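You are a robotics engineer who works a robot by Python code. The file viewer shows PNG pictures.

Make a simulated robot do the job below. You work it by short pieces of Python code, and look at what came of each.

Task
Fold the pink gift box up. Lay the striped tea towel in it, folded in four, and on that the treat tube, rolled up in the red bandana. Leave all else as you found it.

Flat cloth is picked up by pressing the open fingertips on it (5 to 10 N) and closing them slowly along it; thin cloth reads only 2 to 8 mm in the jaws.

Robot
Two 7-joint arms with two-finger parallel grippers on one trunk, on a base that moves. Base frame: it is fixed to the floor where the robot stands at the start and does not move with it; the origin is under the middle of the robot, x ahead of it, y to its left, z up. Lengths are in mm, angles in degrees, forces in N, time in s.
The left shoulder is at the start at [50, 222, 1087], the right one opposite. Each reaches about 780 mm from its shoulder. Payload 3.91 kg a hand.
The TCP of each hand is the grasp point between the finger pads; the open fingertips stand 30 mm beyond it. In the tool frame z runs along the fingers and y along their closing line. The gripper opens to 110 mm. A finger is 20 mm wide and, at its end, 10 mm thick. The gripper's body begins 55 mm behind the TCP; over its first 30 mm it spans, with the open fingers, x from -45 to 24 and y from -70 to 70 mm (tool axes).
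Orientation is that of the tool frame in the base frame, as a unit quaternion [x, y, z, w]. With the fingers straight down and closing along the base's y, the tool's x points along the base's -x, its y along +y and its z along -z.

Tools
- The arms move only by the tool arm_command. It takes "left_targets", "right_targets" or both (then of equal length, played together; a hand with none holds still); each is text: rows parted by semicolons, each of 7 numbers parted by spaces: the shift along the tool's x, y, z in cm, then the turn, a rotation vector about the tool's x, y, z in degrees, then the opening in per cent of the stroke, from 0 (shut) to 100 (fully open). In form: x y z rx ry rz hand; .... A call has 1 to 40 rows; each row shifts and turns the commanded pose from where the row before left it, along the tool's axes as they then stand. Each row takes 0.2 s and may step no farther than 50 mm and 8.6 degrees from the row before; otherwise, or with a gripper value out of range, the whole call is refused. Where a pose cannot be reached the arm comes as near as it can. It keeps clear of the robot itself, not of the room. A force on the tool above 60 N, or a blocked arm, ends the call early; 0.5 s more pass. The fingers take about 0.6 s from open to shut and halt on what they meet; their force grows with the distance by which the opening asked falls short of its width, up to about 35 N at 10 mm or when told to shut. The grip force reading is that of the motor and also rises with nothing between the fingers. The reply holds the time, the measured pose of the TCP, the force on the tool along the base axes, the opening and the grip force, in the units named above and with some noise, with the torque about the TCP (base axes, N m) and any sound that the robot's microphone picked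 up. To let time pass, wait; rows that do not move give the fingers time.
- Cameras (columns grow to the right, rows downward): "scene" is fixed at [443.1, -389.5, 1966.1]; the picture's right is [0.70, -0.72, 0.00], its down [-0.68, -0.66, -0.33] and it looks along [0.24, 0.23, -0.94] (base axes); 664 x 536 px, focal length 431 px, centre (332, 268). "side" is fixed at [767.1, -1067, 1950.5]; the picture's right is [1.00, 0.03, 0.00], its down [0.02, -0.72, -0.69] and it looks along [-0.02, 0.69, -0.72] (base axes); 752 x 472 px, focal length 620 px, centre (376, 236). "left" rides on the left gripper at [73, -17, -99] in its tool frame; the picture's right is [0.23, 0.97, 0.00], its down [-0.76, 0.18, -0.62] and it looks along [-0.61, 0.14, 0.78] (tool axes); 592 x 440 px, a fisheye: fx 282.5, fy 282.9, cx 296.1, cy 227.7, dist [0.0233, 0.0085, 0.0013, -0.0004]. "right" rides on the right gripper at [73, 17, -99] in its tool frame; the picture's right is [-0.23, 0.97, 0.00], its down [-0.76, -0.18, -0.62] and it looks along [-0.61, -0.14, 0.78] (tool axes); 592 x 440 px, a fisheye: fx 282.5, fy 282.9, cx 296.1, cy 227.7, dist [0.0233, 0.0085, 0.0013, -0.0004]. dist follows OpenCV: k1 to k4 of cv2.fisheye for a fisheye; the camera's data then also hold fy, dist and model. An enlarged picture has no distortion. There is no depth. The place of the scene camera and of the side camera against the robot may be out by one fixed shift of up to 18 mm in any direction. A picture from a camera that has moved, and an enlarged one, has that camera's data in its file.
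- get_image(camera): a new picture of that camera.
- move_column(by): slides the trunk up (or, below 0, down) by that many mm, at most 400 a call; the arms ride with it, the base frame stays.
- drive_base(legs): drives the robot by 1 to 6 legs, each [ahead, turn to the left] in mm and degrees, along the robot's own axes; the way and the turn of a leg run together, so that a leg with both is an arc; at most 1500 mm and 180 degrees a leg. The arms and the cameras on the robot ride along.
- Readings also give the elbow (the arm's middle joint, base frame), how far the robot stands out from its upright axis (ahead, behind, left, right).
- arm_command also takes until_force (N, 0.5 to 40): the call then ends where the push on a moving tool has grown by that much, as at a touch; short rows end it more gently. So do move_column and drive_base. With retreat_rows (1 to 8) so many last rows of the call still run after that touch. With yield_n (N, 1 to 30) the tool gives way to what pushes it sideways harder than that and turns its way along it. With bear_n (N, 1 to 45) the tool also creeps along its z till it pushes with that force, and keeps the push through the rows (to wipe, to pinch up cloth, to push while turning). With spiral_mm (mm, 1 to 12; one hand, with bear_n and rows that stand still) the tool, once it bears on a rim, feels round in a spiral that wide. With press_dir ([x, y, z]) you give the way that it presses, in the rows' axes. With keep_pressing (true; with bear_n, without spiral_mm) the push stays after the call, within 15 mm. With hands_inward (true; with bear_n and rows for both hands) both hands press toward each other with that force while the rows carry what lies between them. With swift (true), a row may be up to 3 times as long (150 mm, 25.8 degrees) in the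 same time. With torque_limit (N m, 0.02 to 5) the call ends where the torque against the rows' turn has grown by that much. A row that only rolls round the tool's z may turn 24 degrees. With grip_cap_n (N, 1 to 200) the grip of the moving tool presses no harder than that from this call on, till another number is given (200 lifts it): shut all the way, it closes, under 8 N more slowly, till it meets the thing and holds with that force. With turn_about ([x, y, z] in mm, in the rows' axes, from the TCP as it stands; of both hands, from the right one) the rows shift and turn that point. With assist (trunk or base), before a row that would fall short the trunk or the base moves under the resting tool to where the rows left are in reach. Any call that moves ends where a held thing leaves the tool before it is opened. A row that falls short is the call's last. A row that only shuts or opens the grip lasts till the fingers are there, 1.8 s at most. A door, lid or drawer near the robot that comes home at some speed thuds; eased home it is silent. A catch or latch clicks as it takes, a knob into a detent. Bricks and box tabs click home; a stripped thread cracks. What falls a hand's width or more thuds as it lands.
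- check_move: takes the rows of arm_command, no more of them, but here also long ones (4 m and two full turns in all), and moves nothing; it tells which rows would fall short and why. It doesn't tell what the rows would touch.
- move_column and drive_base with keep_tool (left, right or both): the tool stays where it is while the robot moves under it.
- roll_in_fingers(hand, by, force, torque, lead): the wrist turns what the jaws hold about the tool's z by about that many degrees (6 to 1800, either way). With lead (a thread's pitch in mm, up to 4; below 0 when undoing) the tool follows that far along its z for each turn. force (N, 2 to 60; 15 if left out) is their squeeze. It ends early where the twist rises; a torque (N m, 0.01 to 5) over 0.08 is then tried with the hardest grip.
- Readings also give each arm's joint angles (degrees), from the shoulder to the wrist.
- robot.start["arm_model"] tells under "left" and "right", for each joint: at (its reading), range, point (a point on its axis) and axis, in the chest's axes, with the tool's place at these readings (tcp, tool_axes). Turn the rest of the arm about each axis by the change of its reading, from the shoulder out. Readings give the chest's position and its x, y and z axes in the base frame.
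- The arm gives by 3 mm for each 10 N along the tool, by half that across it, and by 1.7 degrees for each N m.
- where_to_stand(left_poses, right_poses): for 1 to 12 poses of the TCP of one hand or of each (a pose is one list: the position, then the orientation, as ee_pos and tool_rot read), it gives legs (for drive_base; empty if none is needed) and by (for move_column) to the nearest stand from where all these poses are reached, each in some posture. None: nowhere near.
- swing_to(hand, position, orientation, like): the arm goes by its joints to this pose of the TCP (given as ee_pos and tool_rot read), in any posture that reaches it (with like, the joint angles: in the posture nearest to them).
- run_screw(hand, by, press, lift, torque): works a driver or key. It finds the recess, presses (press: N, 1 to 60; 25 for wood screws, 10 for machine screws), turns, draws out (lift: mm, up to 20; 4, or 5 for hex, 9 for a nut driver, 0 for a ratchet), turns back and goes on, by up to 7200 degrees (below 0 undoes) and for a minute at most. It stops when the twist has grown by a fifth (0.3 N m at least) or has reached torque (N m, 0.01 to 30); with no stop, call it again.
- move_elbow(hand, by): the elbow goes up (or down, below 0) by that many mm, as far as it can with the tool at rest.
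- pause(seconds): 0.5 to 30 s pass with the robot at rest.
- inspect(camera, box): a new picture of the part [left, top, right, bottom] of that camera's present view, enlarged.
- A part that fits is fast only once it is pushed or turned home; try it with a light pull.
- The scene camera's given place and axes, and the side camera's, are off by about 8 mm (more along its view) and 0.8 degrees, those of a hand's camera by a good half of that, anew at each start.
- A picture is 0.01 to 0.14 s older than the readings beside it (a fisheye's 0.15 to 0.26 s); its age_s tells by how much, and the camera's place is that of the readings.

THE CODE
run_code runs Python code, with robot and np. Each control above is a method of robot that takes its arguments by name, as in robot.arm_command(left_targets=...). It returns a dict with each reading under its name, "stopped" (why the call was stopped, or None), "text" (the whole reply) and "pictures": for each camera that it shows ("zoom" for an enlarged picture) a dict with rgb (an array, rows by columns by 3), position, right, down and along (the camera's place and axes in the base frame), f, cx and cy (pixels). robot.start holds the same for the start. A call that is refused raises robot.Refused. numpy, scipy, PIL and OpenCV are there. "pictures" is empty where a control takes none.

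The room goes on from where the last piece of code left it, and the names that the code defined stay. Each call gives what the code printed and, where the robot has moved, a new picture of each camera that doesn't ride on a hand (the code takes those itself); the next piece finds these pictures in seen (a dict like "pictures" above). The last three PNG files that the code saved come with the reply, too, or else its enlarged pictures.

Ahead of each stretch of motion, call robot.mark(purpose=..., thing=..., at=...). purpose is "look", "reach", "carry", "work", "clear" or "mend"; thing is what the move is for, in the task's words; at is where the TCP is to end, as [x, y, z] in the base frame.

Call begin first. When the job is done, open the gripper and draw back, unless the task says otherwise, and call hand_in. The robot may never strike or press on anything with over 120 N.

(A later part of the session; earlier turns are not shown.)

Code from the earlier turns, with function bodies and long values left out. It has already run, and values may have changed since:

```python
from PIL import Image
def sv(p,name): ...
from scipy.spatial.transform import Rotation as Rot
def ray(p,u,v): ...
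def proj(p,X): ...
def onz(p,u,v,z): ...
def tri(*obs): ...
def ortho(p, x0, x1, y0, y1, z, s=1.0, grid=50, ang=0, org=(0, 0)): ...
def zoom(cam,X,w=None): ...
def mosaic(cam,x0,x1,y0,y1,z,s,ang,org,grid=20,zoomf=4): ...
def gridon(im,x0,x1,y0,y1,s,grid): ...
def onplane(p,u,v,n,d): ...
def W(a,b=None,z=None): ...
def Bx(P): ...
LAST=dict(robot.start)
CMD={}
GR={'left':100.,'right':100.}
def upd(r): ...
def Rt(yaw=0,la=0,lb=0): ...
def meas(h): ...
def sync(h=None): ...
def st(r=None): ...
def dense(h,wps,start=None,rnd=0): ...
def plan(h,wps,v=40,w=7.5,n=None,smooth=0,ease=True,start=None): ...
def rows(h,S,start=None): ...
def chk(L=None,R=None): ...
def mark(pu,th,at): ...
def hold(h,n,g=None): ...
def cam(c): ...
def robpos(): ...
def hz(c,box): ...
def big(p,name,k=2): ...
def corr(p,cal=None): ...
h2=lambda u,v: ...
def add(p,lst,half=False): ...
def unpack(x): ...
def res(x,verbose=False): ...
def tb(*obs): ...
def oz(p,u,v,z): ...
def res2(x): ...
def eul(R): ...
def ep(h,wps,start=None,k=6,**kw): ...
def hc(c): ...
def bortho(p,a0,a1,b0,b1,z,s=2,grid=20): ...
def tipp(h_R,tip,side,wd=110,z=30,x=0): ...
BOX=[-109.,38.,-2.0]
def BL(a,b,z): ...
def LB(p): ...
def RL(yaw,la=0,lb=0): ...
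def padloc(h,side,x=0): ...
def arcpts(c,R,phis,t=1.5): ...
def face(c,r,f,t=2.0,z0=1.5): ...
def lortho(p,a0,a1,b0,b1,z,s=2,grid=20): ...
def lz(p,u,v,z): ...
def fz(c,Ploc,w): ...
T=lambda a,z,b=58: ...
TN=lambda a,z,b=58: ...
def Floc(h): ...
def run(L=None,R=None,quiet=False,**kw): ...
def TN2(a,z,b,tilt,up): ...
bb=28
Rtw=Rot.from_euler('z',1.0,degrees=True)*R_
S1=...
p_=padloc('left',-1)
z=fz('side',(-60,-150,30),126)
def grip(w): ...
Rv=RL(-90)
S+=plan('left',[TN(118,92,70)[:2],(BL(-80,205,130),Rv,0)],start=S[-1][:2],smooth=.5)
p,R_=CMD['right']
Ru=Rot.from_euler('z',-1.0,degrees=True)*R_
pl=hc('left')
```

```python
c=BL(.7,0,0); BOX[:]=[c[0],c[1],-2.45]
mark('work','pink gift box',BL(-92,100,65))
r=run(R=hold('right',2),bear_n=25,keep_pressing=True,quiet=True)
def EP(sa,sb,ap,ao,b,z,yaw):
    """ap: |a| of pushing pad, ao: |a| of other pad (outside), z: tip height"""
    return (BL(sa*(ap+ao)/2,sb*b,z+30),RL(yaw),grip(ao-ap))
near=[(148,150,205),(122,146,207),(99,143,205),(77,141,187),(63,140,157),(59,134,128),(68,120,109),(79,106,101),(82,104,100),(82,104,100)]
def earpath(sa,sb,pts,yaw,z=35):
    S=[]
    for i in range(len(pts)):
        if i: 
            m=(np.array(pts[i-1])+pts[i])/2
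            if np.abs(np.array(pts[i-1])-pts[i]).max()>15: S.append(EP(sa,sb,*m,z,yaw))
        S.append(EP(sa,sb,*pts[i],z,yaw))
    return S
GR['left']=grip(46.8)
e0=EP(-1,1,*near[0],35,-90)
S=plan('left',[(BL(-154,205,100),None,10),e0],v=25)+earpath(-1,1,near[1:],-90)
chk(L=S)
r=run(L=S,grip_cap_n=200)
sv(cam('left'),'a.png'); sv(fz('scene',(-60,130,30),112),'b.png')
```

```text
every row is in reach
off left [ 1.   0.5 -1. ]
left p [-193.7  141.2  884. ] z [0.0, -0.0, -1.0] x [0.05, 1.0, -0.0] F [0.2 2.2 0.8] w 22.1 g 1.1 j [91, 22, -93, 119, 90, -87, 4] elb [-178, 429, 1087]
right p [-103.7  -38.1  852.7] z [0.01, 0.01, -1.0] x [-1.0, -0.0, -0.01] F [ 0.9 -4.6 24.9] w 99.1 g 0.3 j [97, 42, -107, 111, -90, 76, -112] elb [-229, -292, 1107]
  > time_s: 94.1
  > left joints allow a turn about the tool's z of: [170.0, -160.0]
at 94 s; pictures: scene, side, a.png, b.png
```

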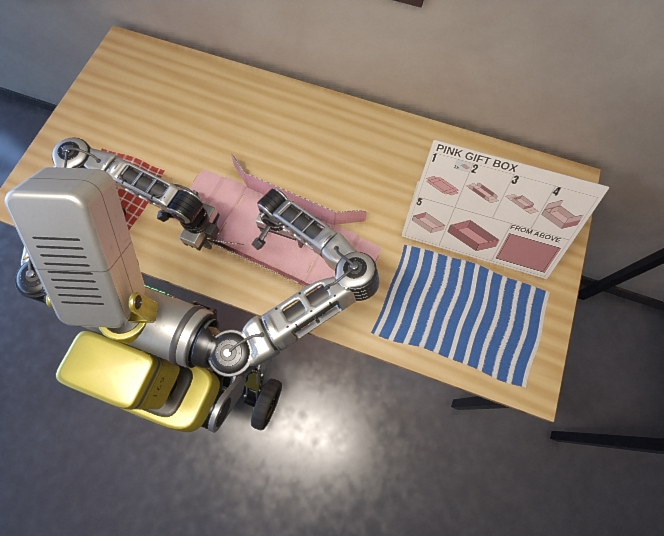

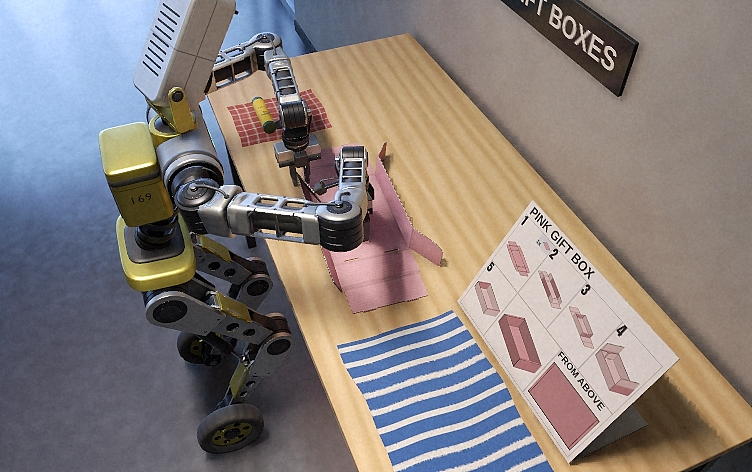

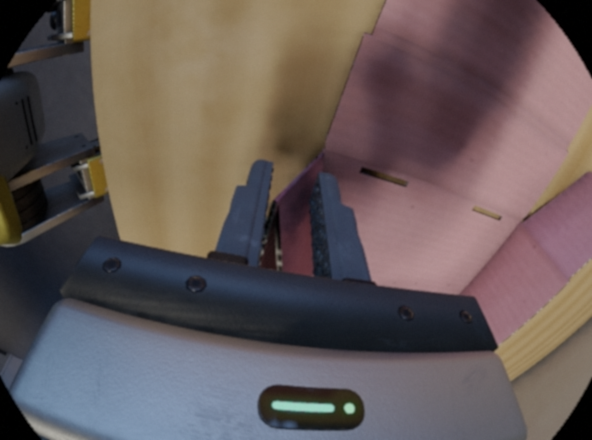

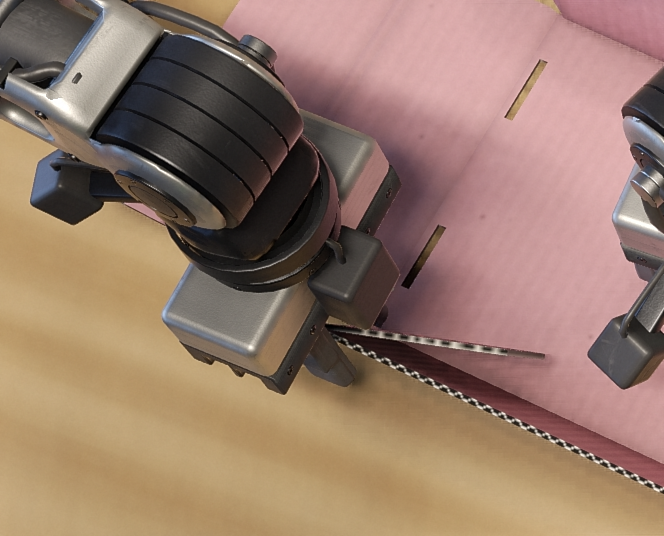

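```python
Image.fromarray(lortho(fz('scene',(0,-30,0),250),-190,250,-360,280,3,2)).save('a.png')
sv(cam('right'),'b.png'); sv(fz('side',(0,-150,30),160),'c.png')
```

```text
at 94 s; pictures: a.png, b.png, c.png
```

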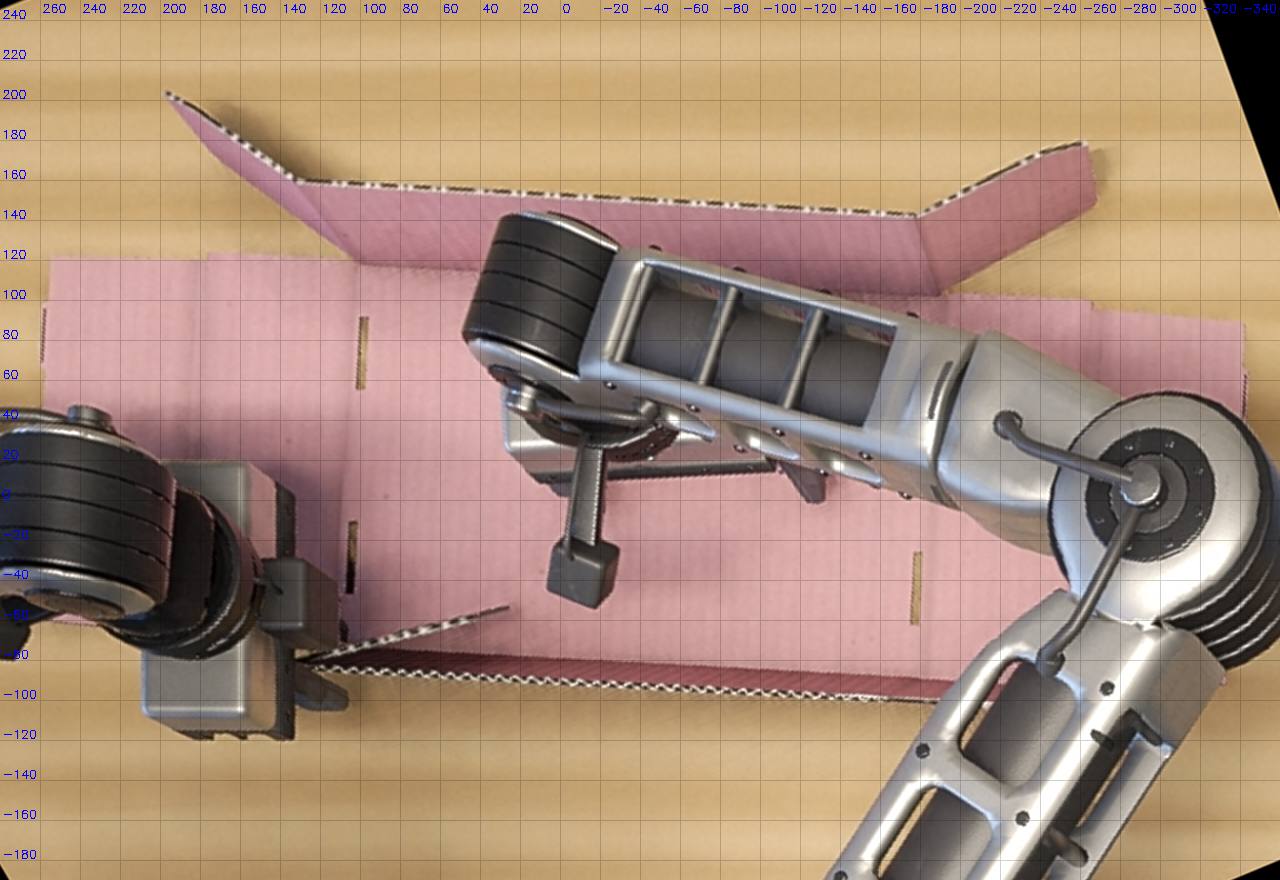

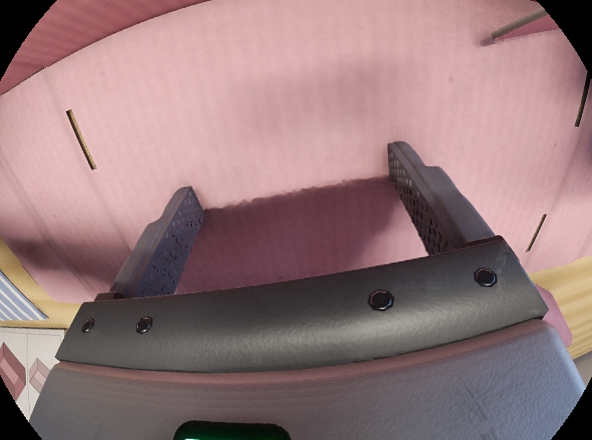

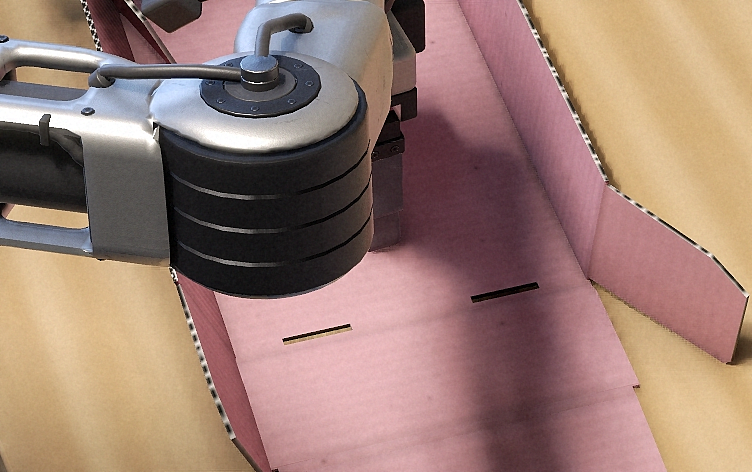

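```python
c=BL(14.8,-38.2,0); BOX[:]=[c[0],c[1],-2.45-3.1]
sync('right'); p,R_=CMD['right']
tg=BL(0,-78,40); Rr=RL(0)
mark('mend','pink gift box',BL(0,-78,33))
r=run(R=plan('right',[(p+[0,0,13],None),(tg+[0,0,7],Rr)],v=16,smooth=.3),quiet=True); sync('right'); print(LB(CMD['right'][0]))
r=run(R=plan('right',[(BL(0,-78,34),Rr)],v=8,ease=False)+[(BL(0,-78,34),Rr,90)]*3,bear_n=25,keep_pressing=True)
Image.fromarray(lortho(fz('scene',(0,0,0),250),-190,250,-320,320,3,2)).save('a.png')
```

```text
off right [ -1.7  -0.1 -12.6]
[ -1.7 -78.2  34.4]
off right [-0.4  0.8 -1.4]
left p [-194.5  140.4  884. ] z [0.0, 0.0, -1.0] x [0.05, 1.0, 0.01] F [0.6 1.1 2.5] w 22.1 g 1.2 j [91, 22, -93, 119, 90, -88, 5] elb [-177, 427, 1088]
right p [-100.9  -78.8  852.6] z [0.0, 0.01, -1.0] x [-1.0, 0.1, -0.0] F [-5.4 -2.5 26.7] w 98.4 g 0.0 j [97, 48, -107, 111, -90, 77, -113] elb [-251, -318, 1104]
  > time_s: 96.5
  > right joints allow a turn about the tool's z of: [280.0, -60.0]
at 97 s; pictures: scene, side, a.png
```

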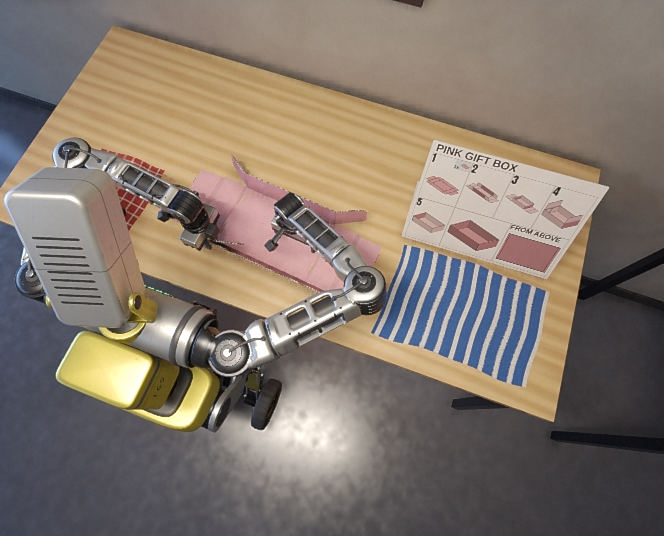

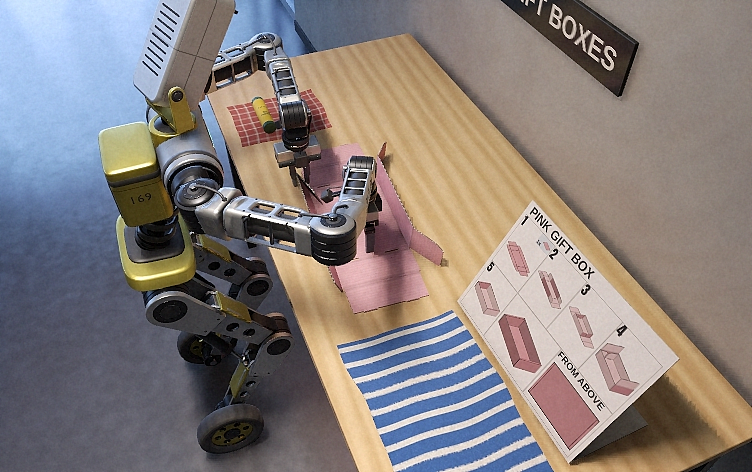

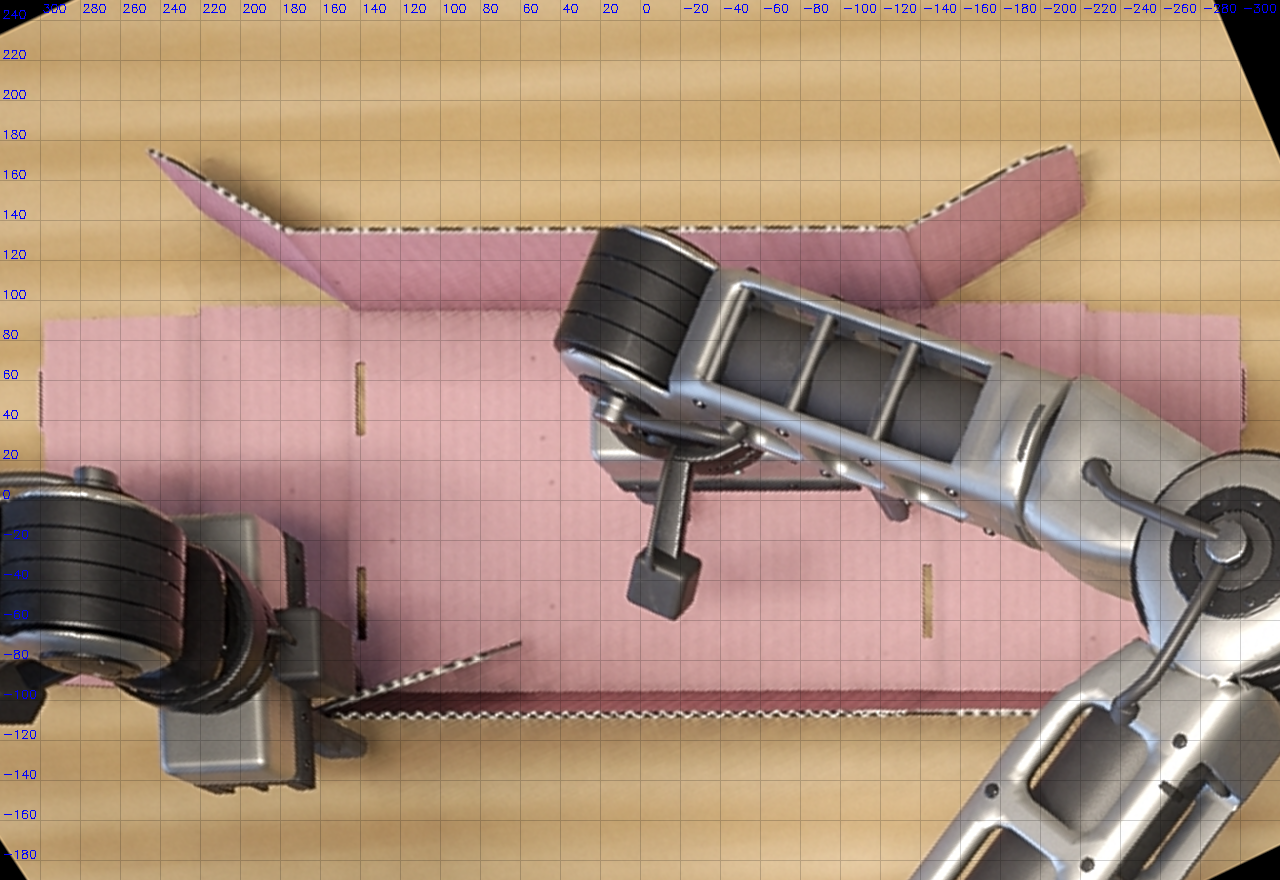

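```python
c=BL(-.3,-2.2,0); BOX[:]=[c[0],c[1],-5.35]
p,R_=CMD['left']; q=LB(p); print(q)
Rv=RL(-90)
e0=EP(1,1,170,172,188,35,-90)
S=[(p+[1,0,3],R_,38)]+plan('left',[(BL(q[0]+6,q[1]+8,110),Rv,50),(BL(q[0]+30,q[1]+20,142),Rv,40),(BL(140,186,135),Rv,5),(BL(171,188,110),Rv,2),e0],start=(p+[1,0,3],R_),smooth=.5)
S[1:]=[(a,b,g) for (a,b,_),g in zip(S[1:],np.interp(np.arange(len(S)-1),[0,2,len(S)-5],[48,50,2]))]
far1=[(150,152,200),(131,140,219),(112,136,219),(96,135,213),(82,134,202)]
far2=[(71,134,188),(64,134,172),(61,134,155),(63,132,141),(68,128,129)]
far3=[(73,122,119),(78,114,111),(83,106,104),(83,106,104)]
S1=[EP(1,1,*x,35,-90) for x in far1];S2=[EP(1,1,*x,35,-90) for x in far2];S3=[EP(1,1,*x,35,-90) for x in far3]
chk(L=S+S1+S2+S3)
mark('reach','pink gift box',e0[0])
r=run(L=S)
Image.fromarray(lortho(fz('scene',(0,0,0),250),-190,250,-320,320,3,2)).save('a.png'); sv(cam('left'),'b.png')
```

```text
[-114.3  134.8   65. ]
every row is in reach
off left [-0.   0.3 -0.1]
left p [ 94.3 167.4 884.9] z [0.0, 0.0, -1.0] x [0.09, 1.0, 0.0] F [-0.5  0.8  0.8] w 3.1 g 0.0 j [89, -5, -89, 24, 88, -90, -66] elb [-166, 288, 1077]
right p [-100.8  -78.8  852.7] z [0.0, 0.01, -1.0] x [-1.0, 0.1, -0.0] F [-4.7 -2.2 23.6] w 98.4 g 0.0 j [98, 48, -107, 111, -89, 77, -113] elb [-251, -318, 1104]
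  > time_s: 99.3
  > left joints allow a turn about the tool's z of: [100.0, -240.0]
at 99 s; pictures: scene, side, a.png, b.png
```

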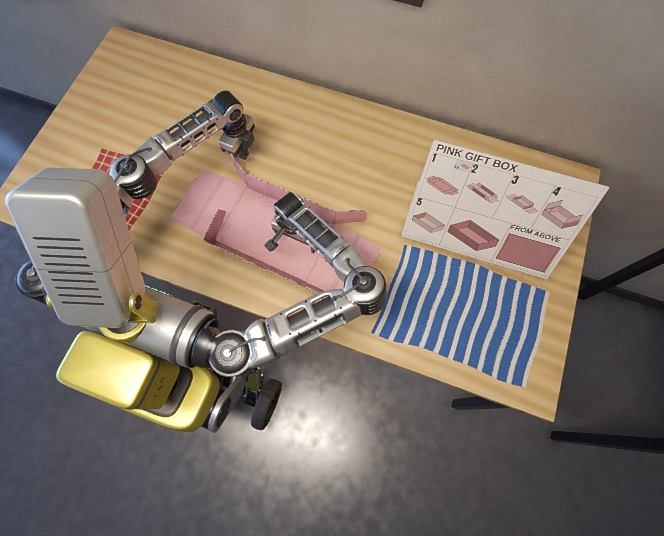

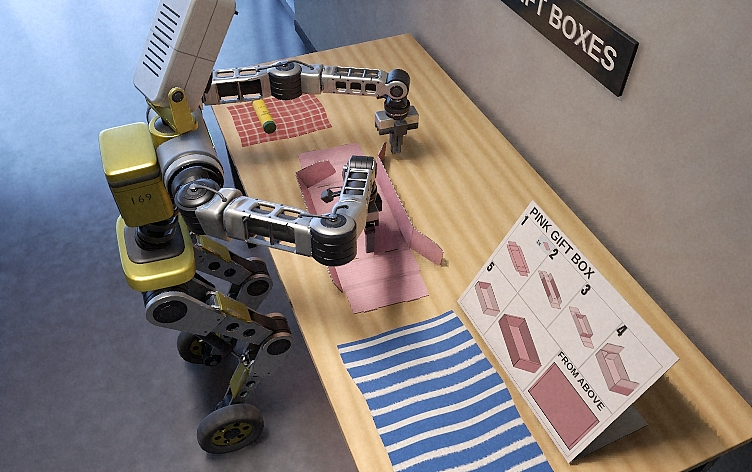

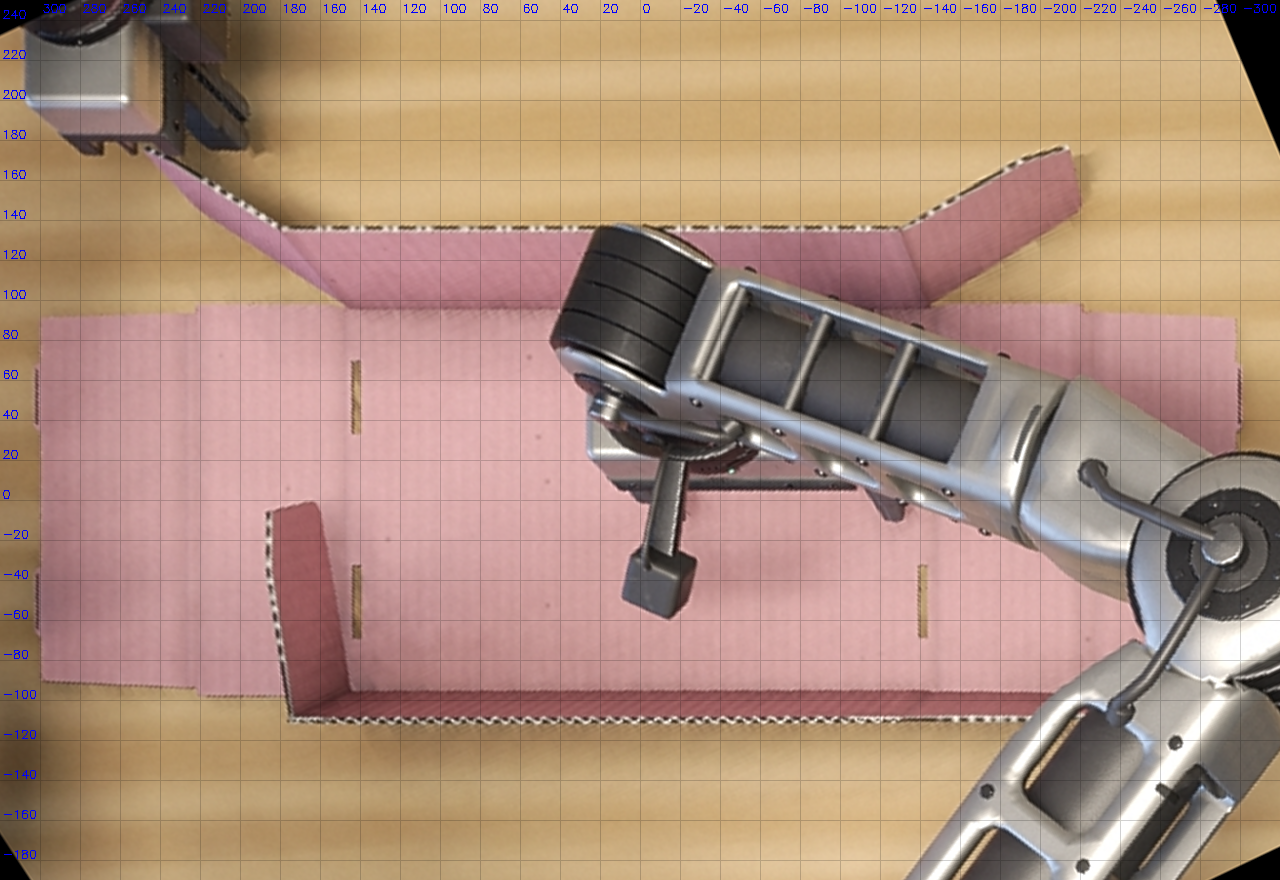

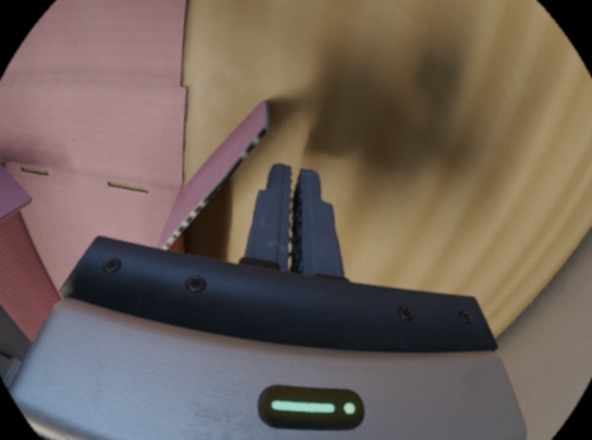

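```python
mark('work','pink gift box',S3[-1][0])
r=run(L=S1,quiet=True); print(Floc('left'))
sv(cam('left'),'a.png')
r=run(L=S2,until_force=9,quiet=True); print(Floc('left'))
sv(cam('left'),'b.png')
if not r['stopped']:
    r=run(L=S3)
Image.fromarray(lortho(fz('scene',(0,0,0),250),-190,250,-320,320,3,2)).save('c.png')
```

```text
[-1.7  4.9  5.9]
off left [15.5 71.8  2.4]
STOPPED stopped in row 1 (left hand): the force on the tool changed by as much as was asked; the commanded pose now lies on the row's line, as far along as the tool got
[-0.9  0.6  4.3]
at 102 s; pictures: scene, side, a.png, b.png, c.png
```

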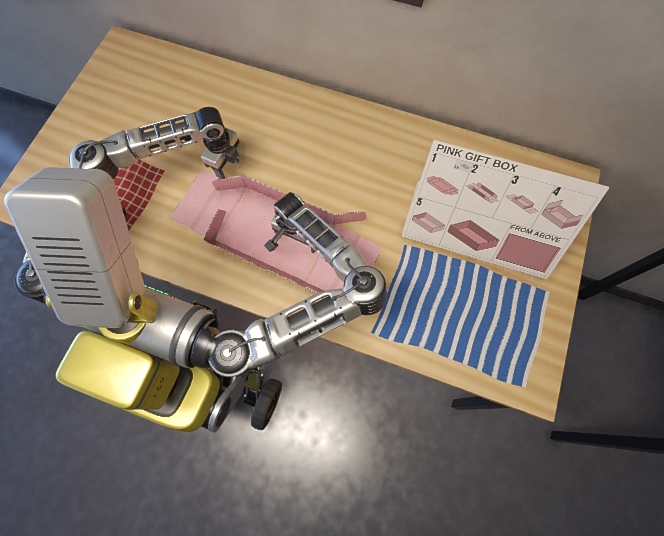

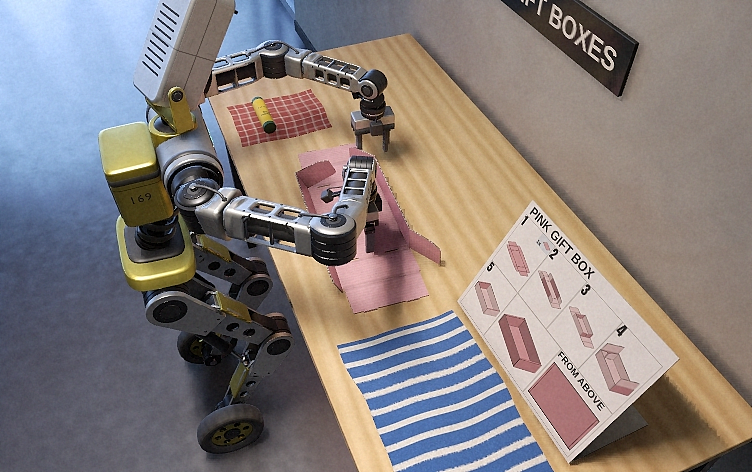

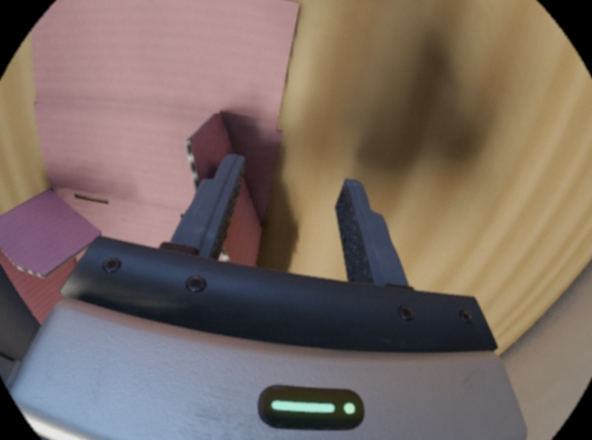

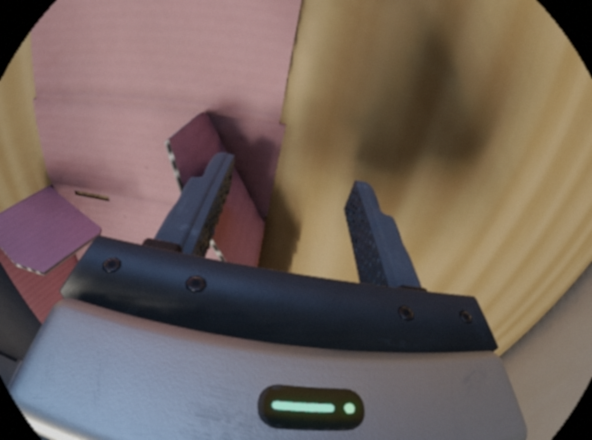

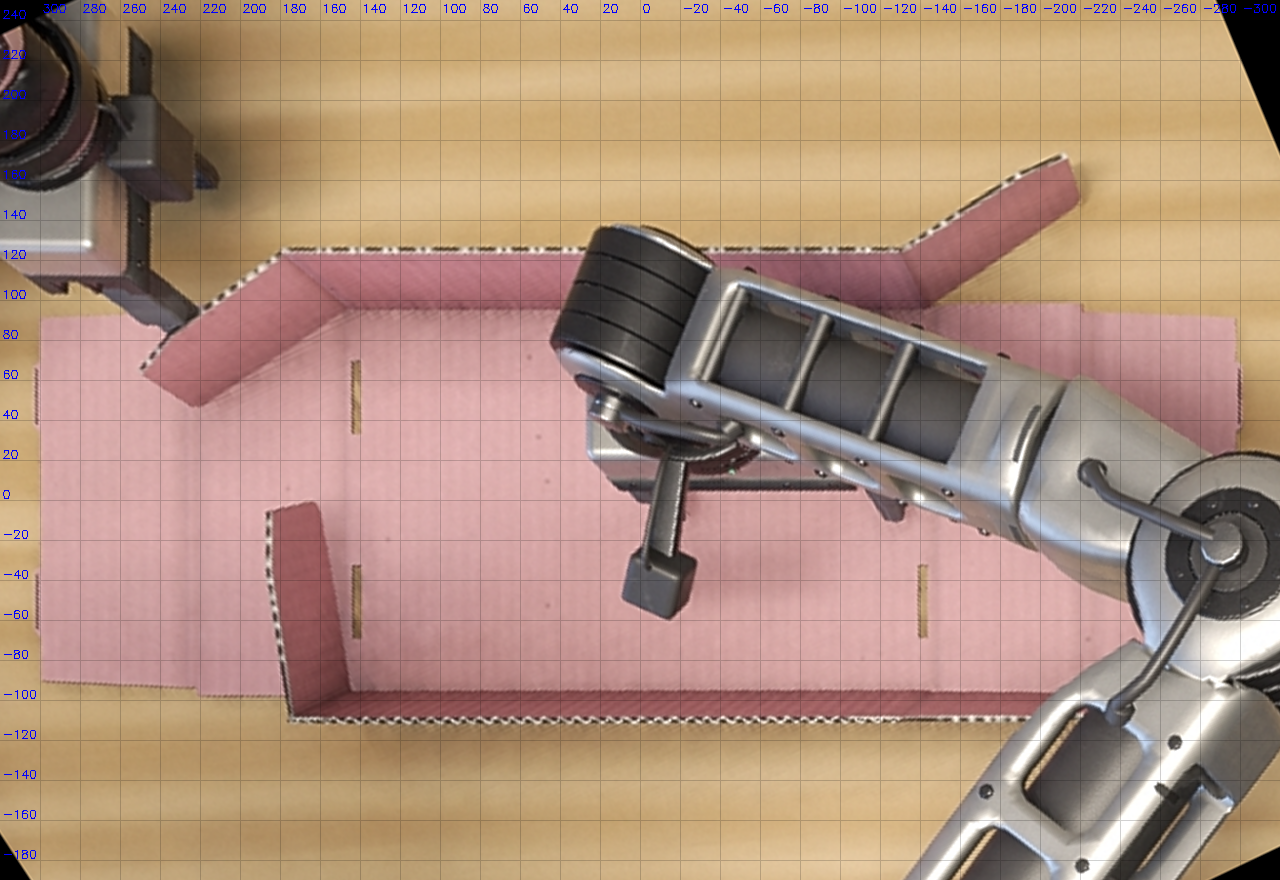

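```python
print(padloc('left',-1),padloc('left',1),LAST['left_gripper_width'],LAST['left_grasp_force'])
z=hz('left',[140,80,320,270]); big(z,'a.png',1.5)
sv(fz('side',(80,190,40),126),'b.png'); sv(fz('scene',(80,190,40),112),'c.png')
```

```text
[ 75.1 202.2  37.5] [138.2 201.8  37.3] 63.1 0.2
at 102 s; pictures: a.png, b.png, c.png
```

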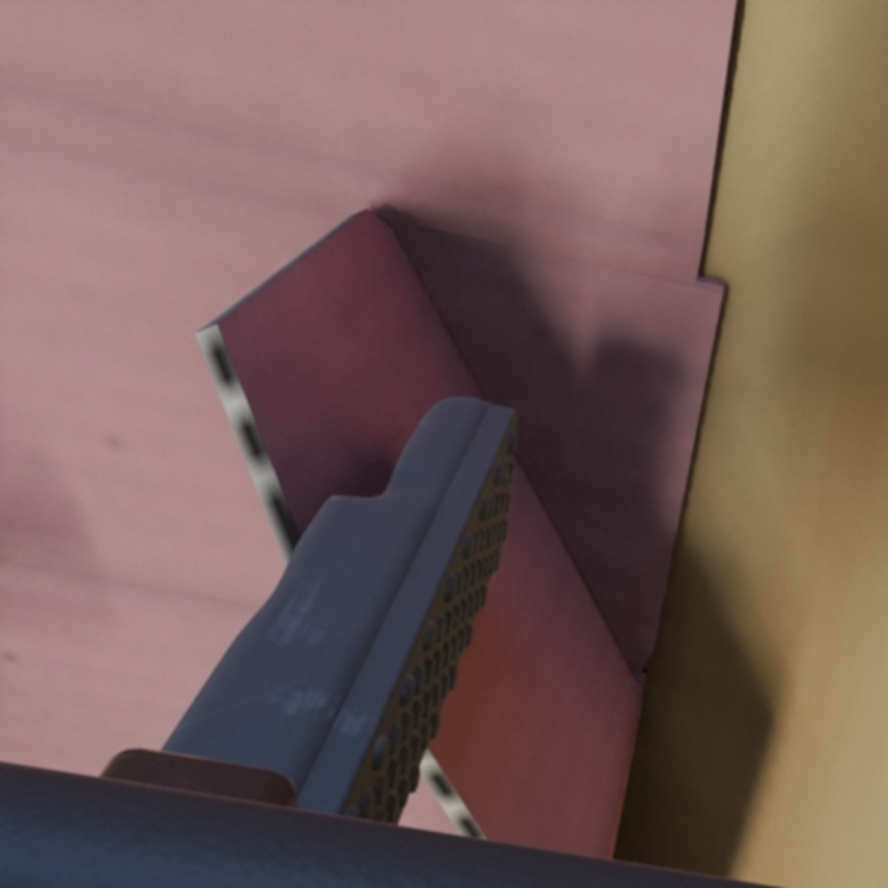

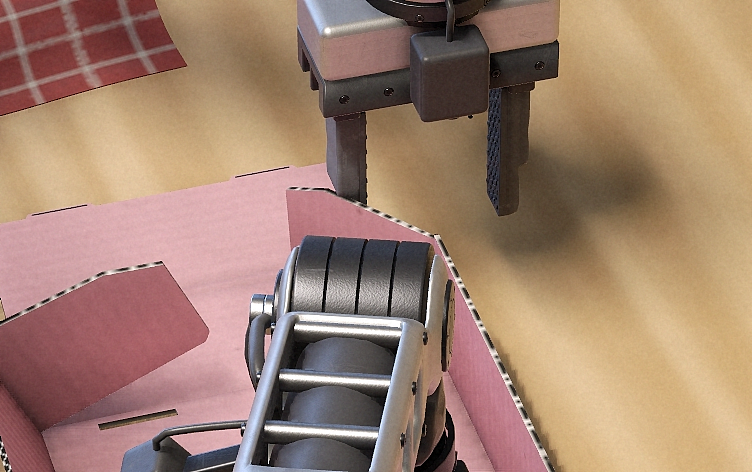

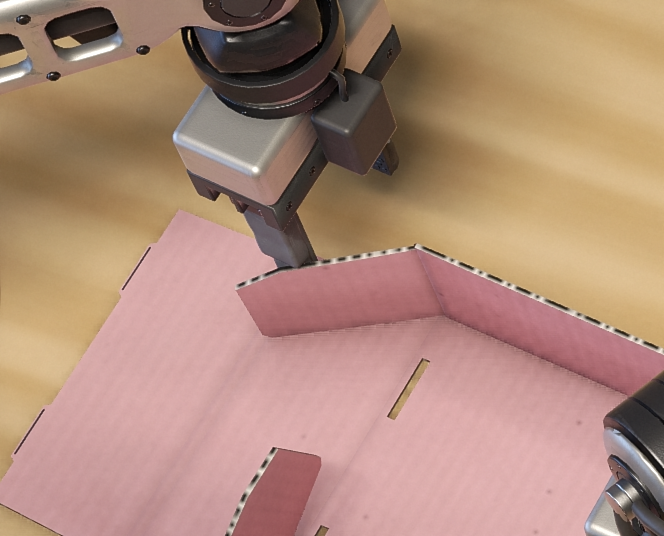

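```python
def EZ(sa,sb,pts,yaw): return [EP(sa,sb,ap,ao,b,z,yaw) for ap,ao,b,z in pts]
mark('work','pink gift box',BL(96,110,75))
GR['left']=grip(63)
S2=EZ(1,1,[(76.5,139.5,202,46),(73,136,195.5,51),(68.5,135,184,54),(65,135,170,57),(63,133,155.5,57.5),(64.7,131,139.5,56)],-90)
S3=EZ(1,1,[(72,127,125,53),(78.5,116,115.5,48),(86,106,109.5,45),(86,106,109.5,45)],-90)
r=run(L=S2,until_force=10,quiet=True); print(Floc('left'),padloc('left',-1))
sv(cam('left'),'b.png')
if not r['stopped']:
    r=run(L=S3)
Image.fromarray(lortho(fz('scene',(0,0,0),250),-190,250,-320,320,3,2)).save('c.png')
```

```text
[0.2 1.7 0.4] [ 65.5 138.5  53.3]
off left [ 0.9 -1.3 -2. ]
left p [ 13.3  94.7 893. ] z [0.01, 0.0, -1.0] x [0.09, 1.0, 0.0] F [0.8 0.6 0.5] w 19.9 g 0.1 j [89, 1, -89, 57, 89, -90, -39] elb [-163, 322, 1081]
right p [-100.7  -78.7  852.6] z [0.0, 0.01, -1.0] x [-1.0, 0.1, -0.0] F [-4.9 -3.  25.7] w 98.4 g 0.0 j [97, 48, -107, 111, -90, 77, -113] elb [-251, -318, 1104]
  > time_s: 106.4
  > left joints allow a turn about the tool's z of: [130.0, -210.0]
at 106 s; pictures: scene, side, b.png, c.png
```

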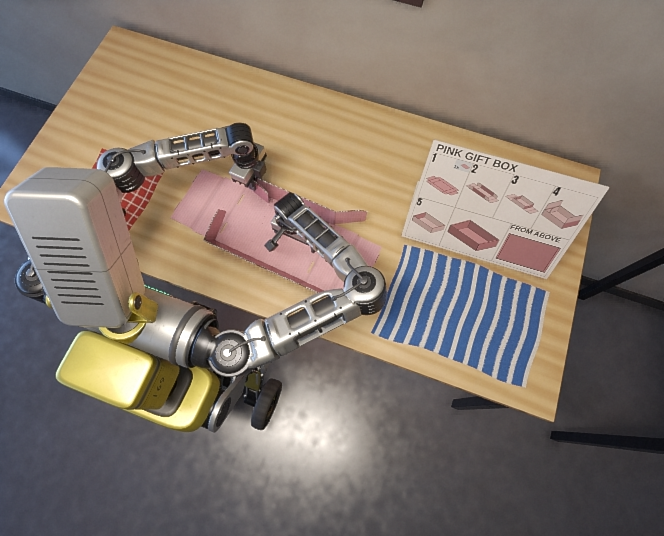

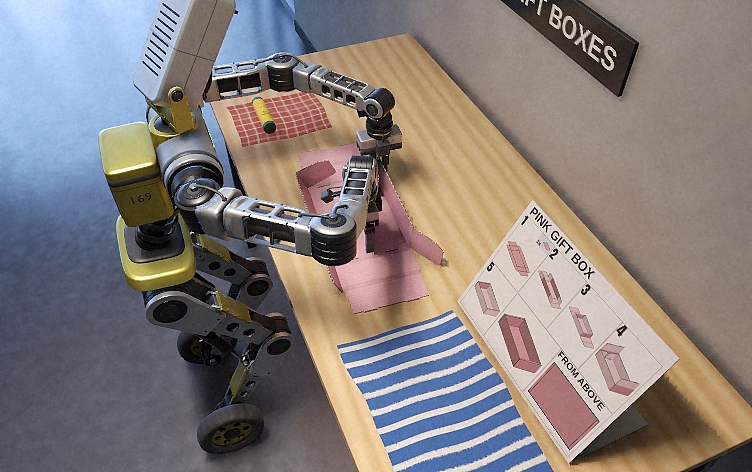

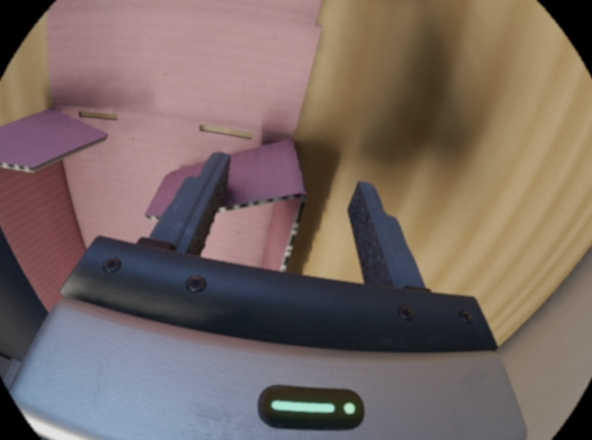

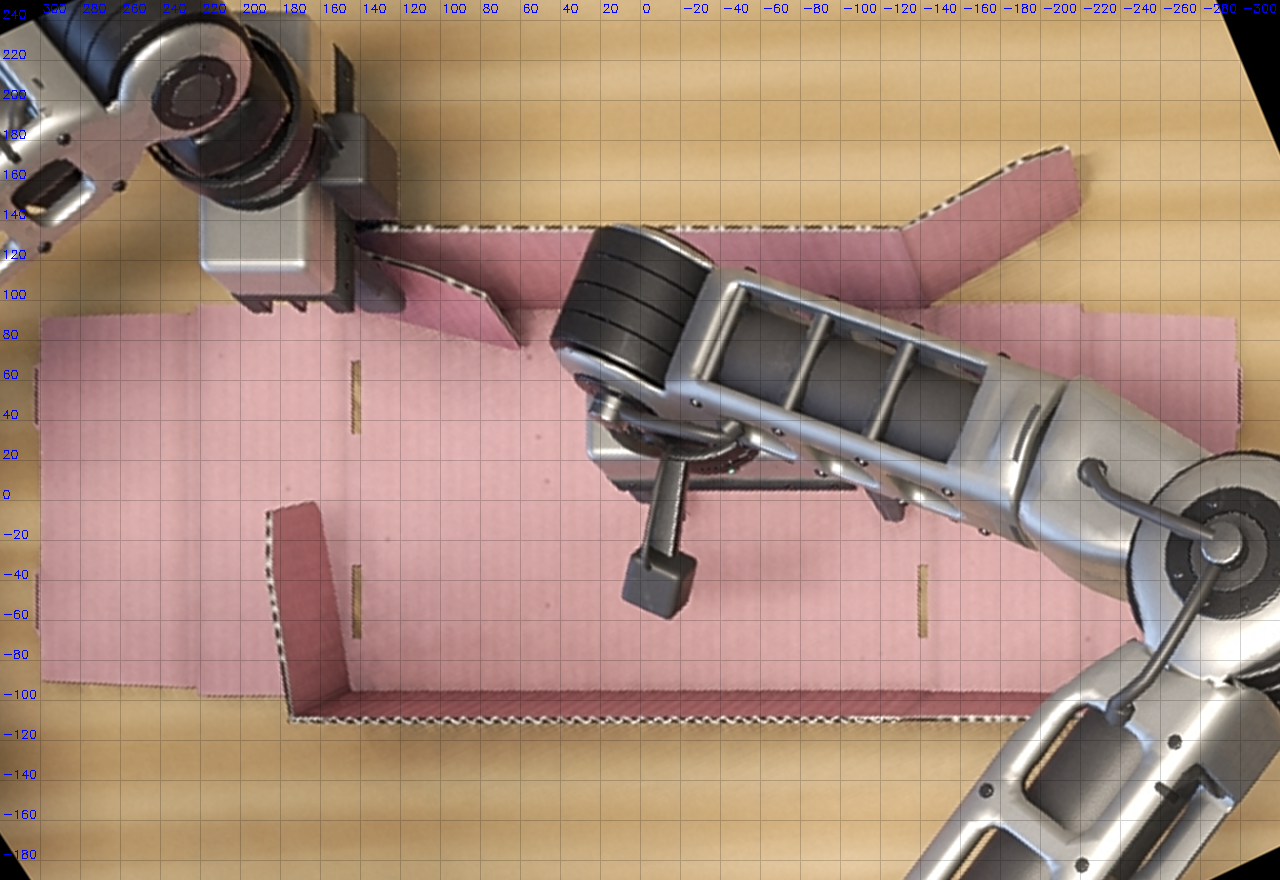

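```python
def TE(sb,b,z,w,tilt,a=-4,side=1):
    """pad edge of outer (side=1) or inner (side=-1) finger at |b|,z ; tilt>0: body leans outward"""
    R=RL(0,0,sb*tilt); return (tipp(R,BL(a,sb*b,z),sb*side,wd=w),R,grip(w))
p,R_=CMD['left']; q=LB(p)
S=[(BL(q[0]-2,q[1]+4,q[2]+4),R_,42),(BL(q[0]-4,q[1]+16,q[2]+16),R_,52)]
GR['left']=52
S+=ep('left',[(BL(84,150,132),(-80+BOX[2],0,0),60),(BL(30,240,115),(-25+BOX[2],0,3),73),(TE(1,305,30,80,4)[0],(BOX[2],0,4),73)],start=S[-1][:2],smooth=.6)+[TE(1,305,16,80,4)]
chk(L=S)
mark('reach','pink gift box',S[-1][0])
r=run(L=S)
Image.fromarray(lortho(fz('scene',(0,0,0),250),-190,250,-320,320,3,2)).save('a.png')
pl=hc('left'); Image.fromarray(lortho(pl,-130,60,100,340,3,4)).save('b.png')
```

```text
every row is in reach
off left [ 0.6 -1.7 -2.6]
left p [-71.8 260.5 866.1] z [0.0, -0.07, -1.0] x [-1.0, 0.09, -0.01] F [0.  1.  0.3] w 80.4 g 0.0 j [87, 41, -92, 103, 89, -84, 57] elb [-224, 517, 1071]
right p [-100.7  -78.7  852.6] z [0.0, 0.01, -1.0] x [-1.0, 0.1, -0.0] F [-4.4 -2.8 25.8] w 98.4 g 0.0 j [98, 48, -108, 111, -89, 76, -113] elb [-251, -317, 1107]
  > time_s: 110.2
  > left joints allow a turn about the tool's z of: [220.0, -110.0]
at 110 s; pictures: scene, side, a.png, b.png
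```

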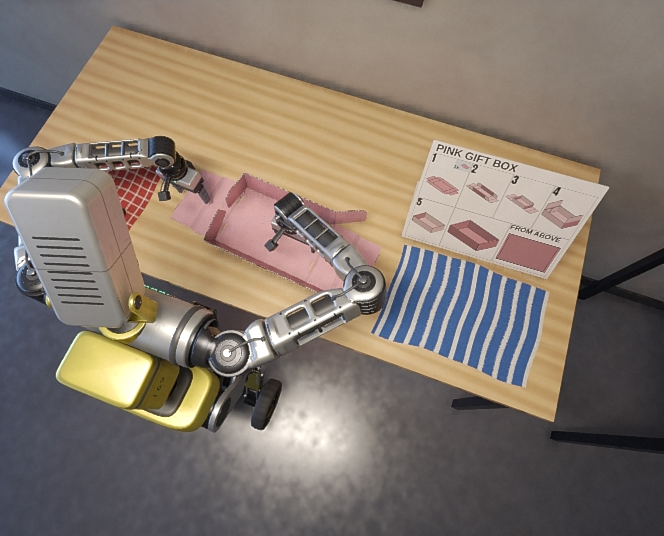

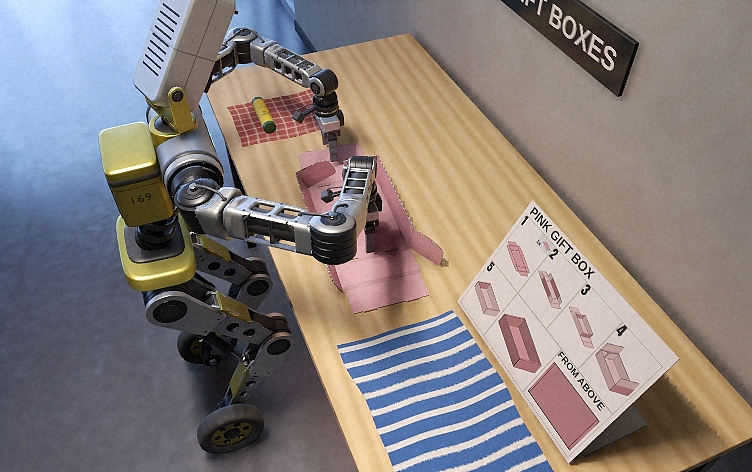

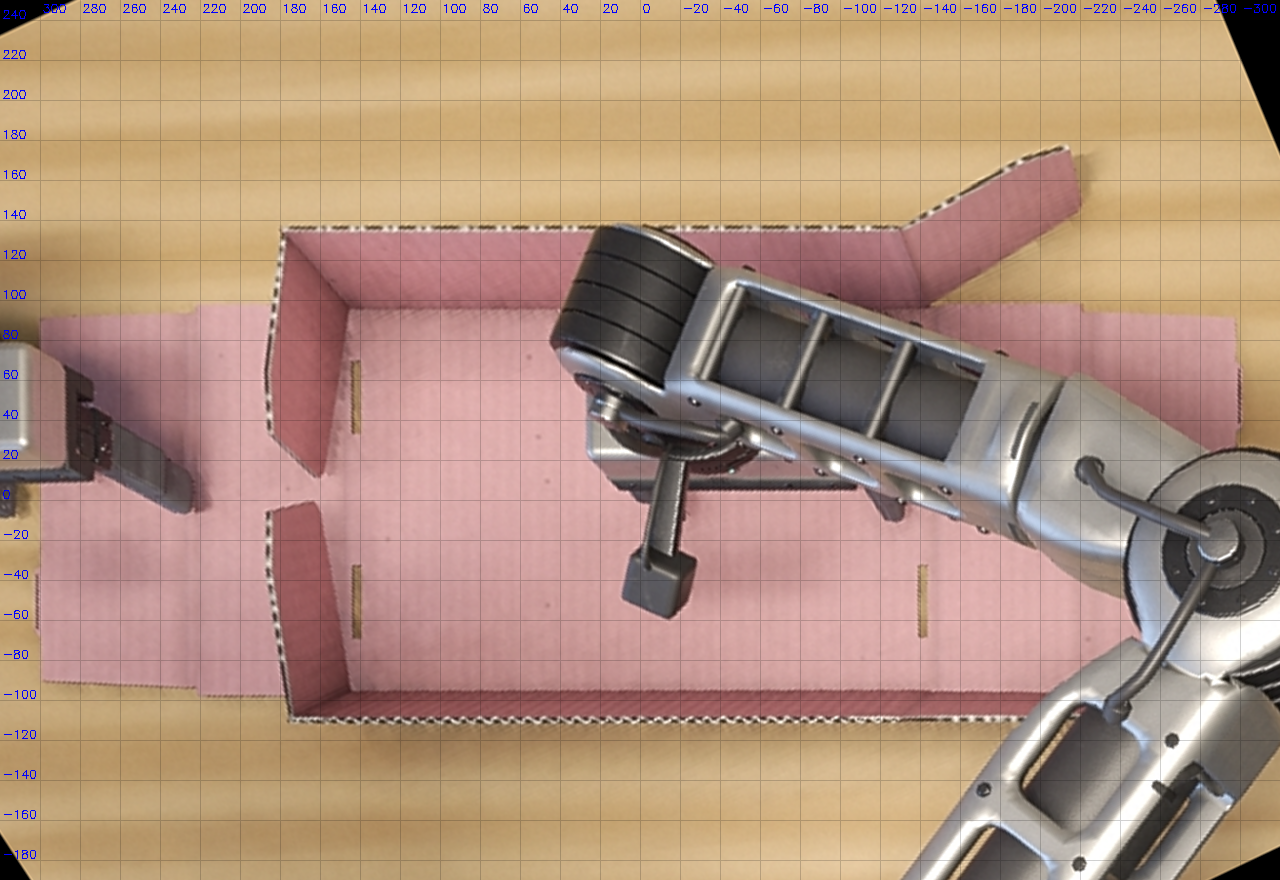

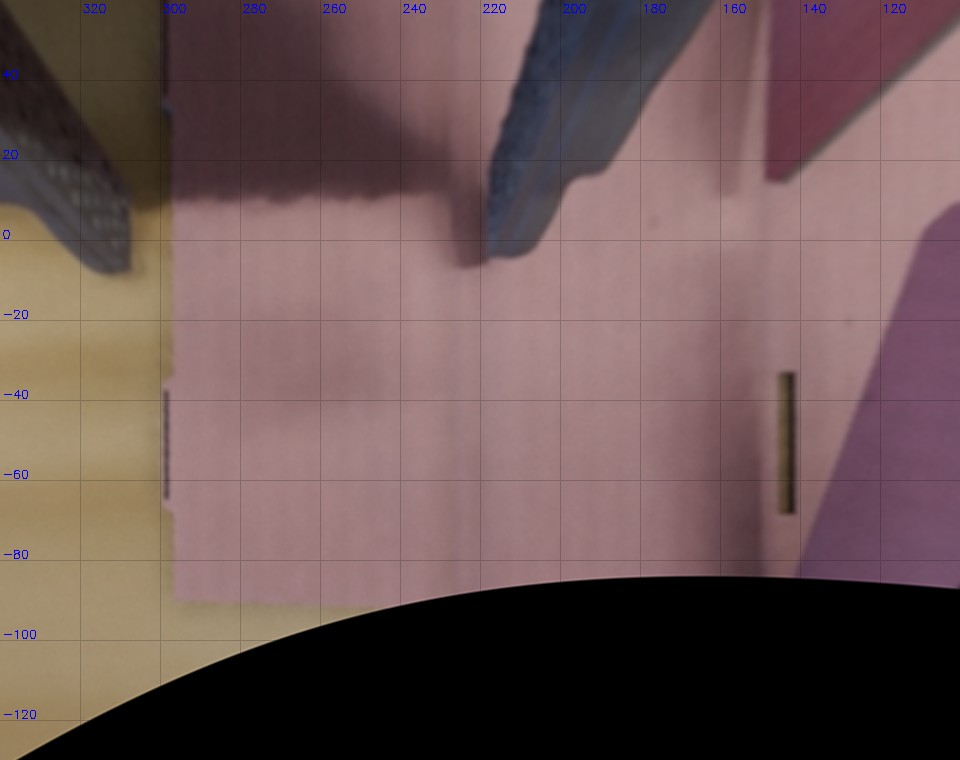

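```python
sync('left')
HB=149.3
mark('work','pink gift box',TE(1,290,25,80,4)[0])
S=[TE(1,b,z,80,4) for b,z in((303,7),(302.5,1.5),(301,-.6),(298,-.6),(295.5,-.6),(293.5,-.6),(293,-.6))]
r=run(L=S,quiet=True); print(padloc('left',1),padloc('left',-1),Floc('left'))
if Floc('left')[1]>5.5:
    S=[TE(1,HB+143.7*np.cos(np.radians(f)),143.7*np.sin(np.radians(f)),80,4) for f in(.5,1.3,2.5,4.5,7,10)]
    r=run(L=S); print(padloc('left',1),Floc('left'))
sv(cam('left'),'a.png')
```

```text
[ -4.1 297.3   0.3] [ -3.9 216.    4.9] [1.3 8.5 4.5]
off left [ 0.5  3.  -1.3]
left p [-73.3 251.1 876.4] z [-0.01, -0.06, -1.0] x [-1.0, 0.09, 0.01] F [1.7 6.7 0.4] w 81.4 g 4.0 j [88, 40, -91, 102, 90, -86, 58] elb [-218, 509, 1074]
right p [-100.7  -78.7  852.6] z [0.0, 0.01, -1.0] x [-1.0, 0.1, -0.0] F [-4.9 -4.1 26. ] w 98.4 g 0.1 j [98, 48, -108, 111, -89, 76, -113] elb [-251, -317, 1107]
  > time_s: 113.5
  > left joints allow a turn about the tool's z of: [230.0, -110.0]
[ -4.  294.8  24. ] [1.  6.8 0.4]
at 114 s; pictures: scene, side, a.png
```

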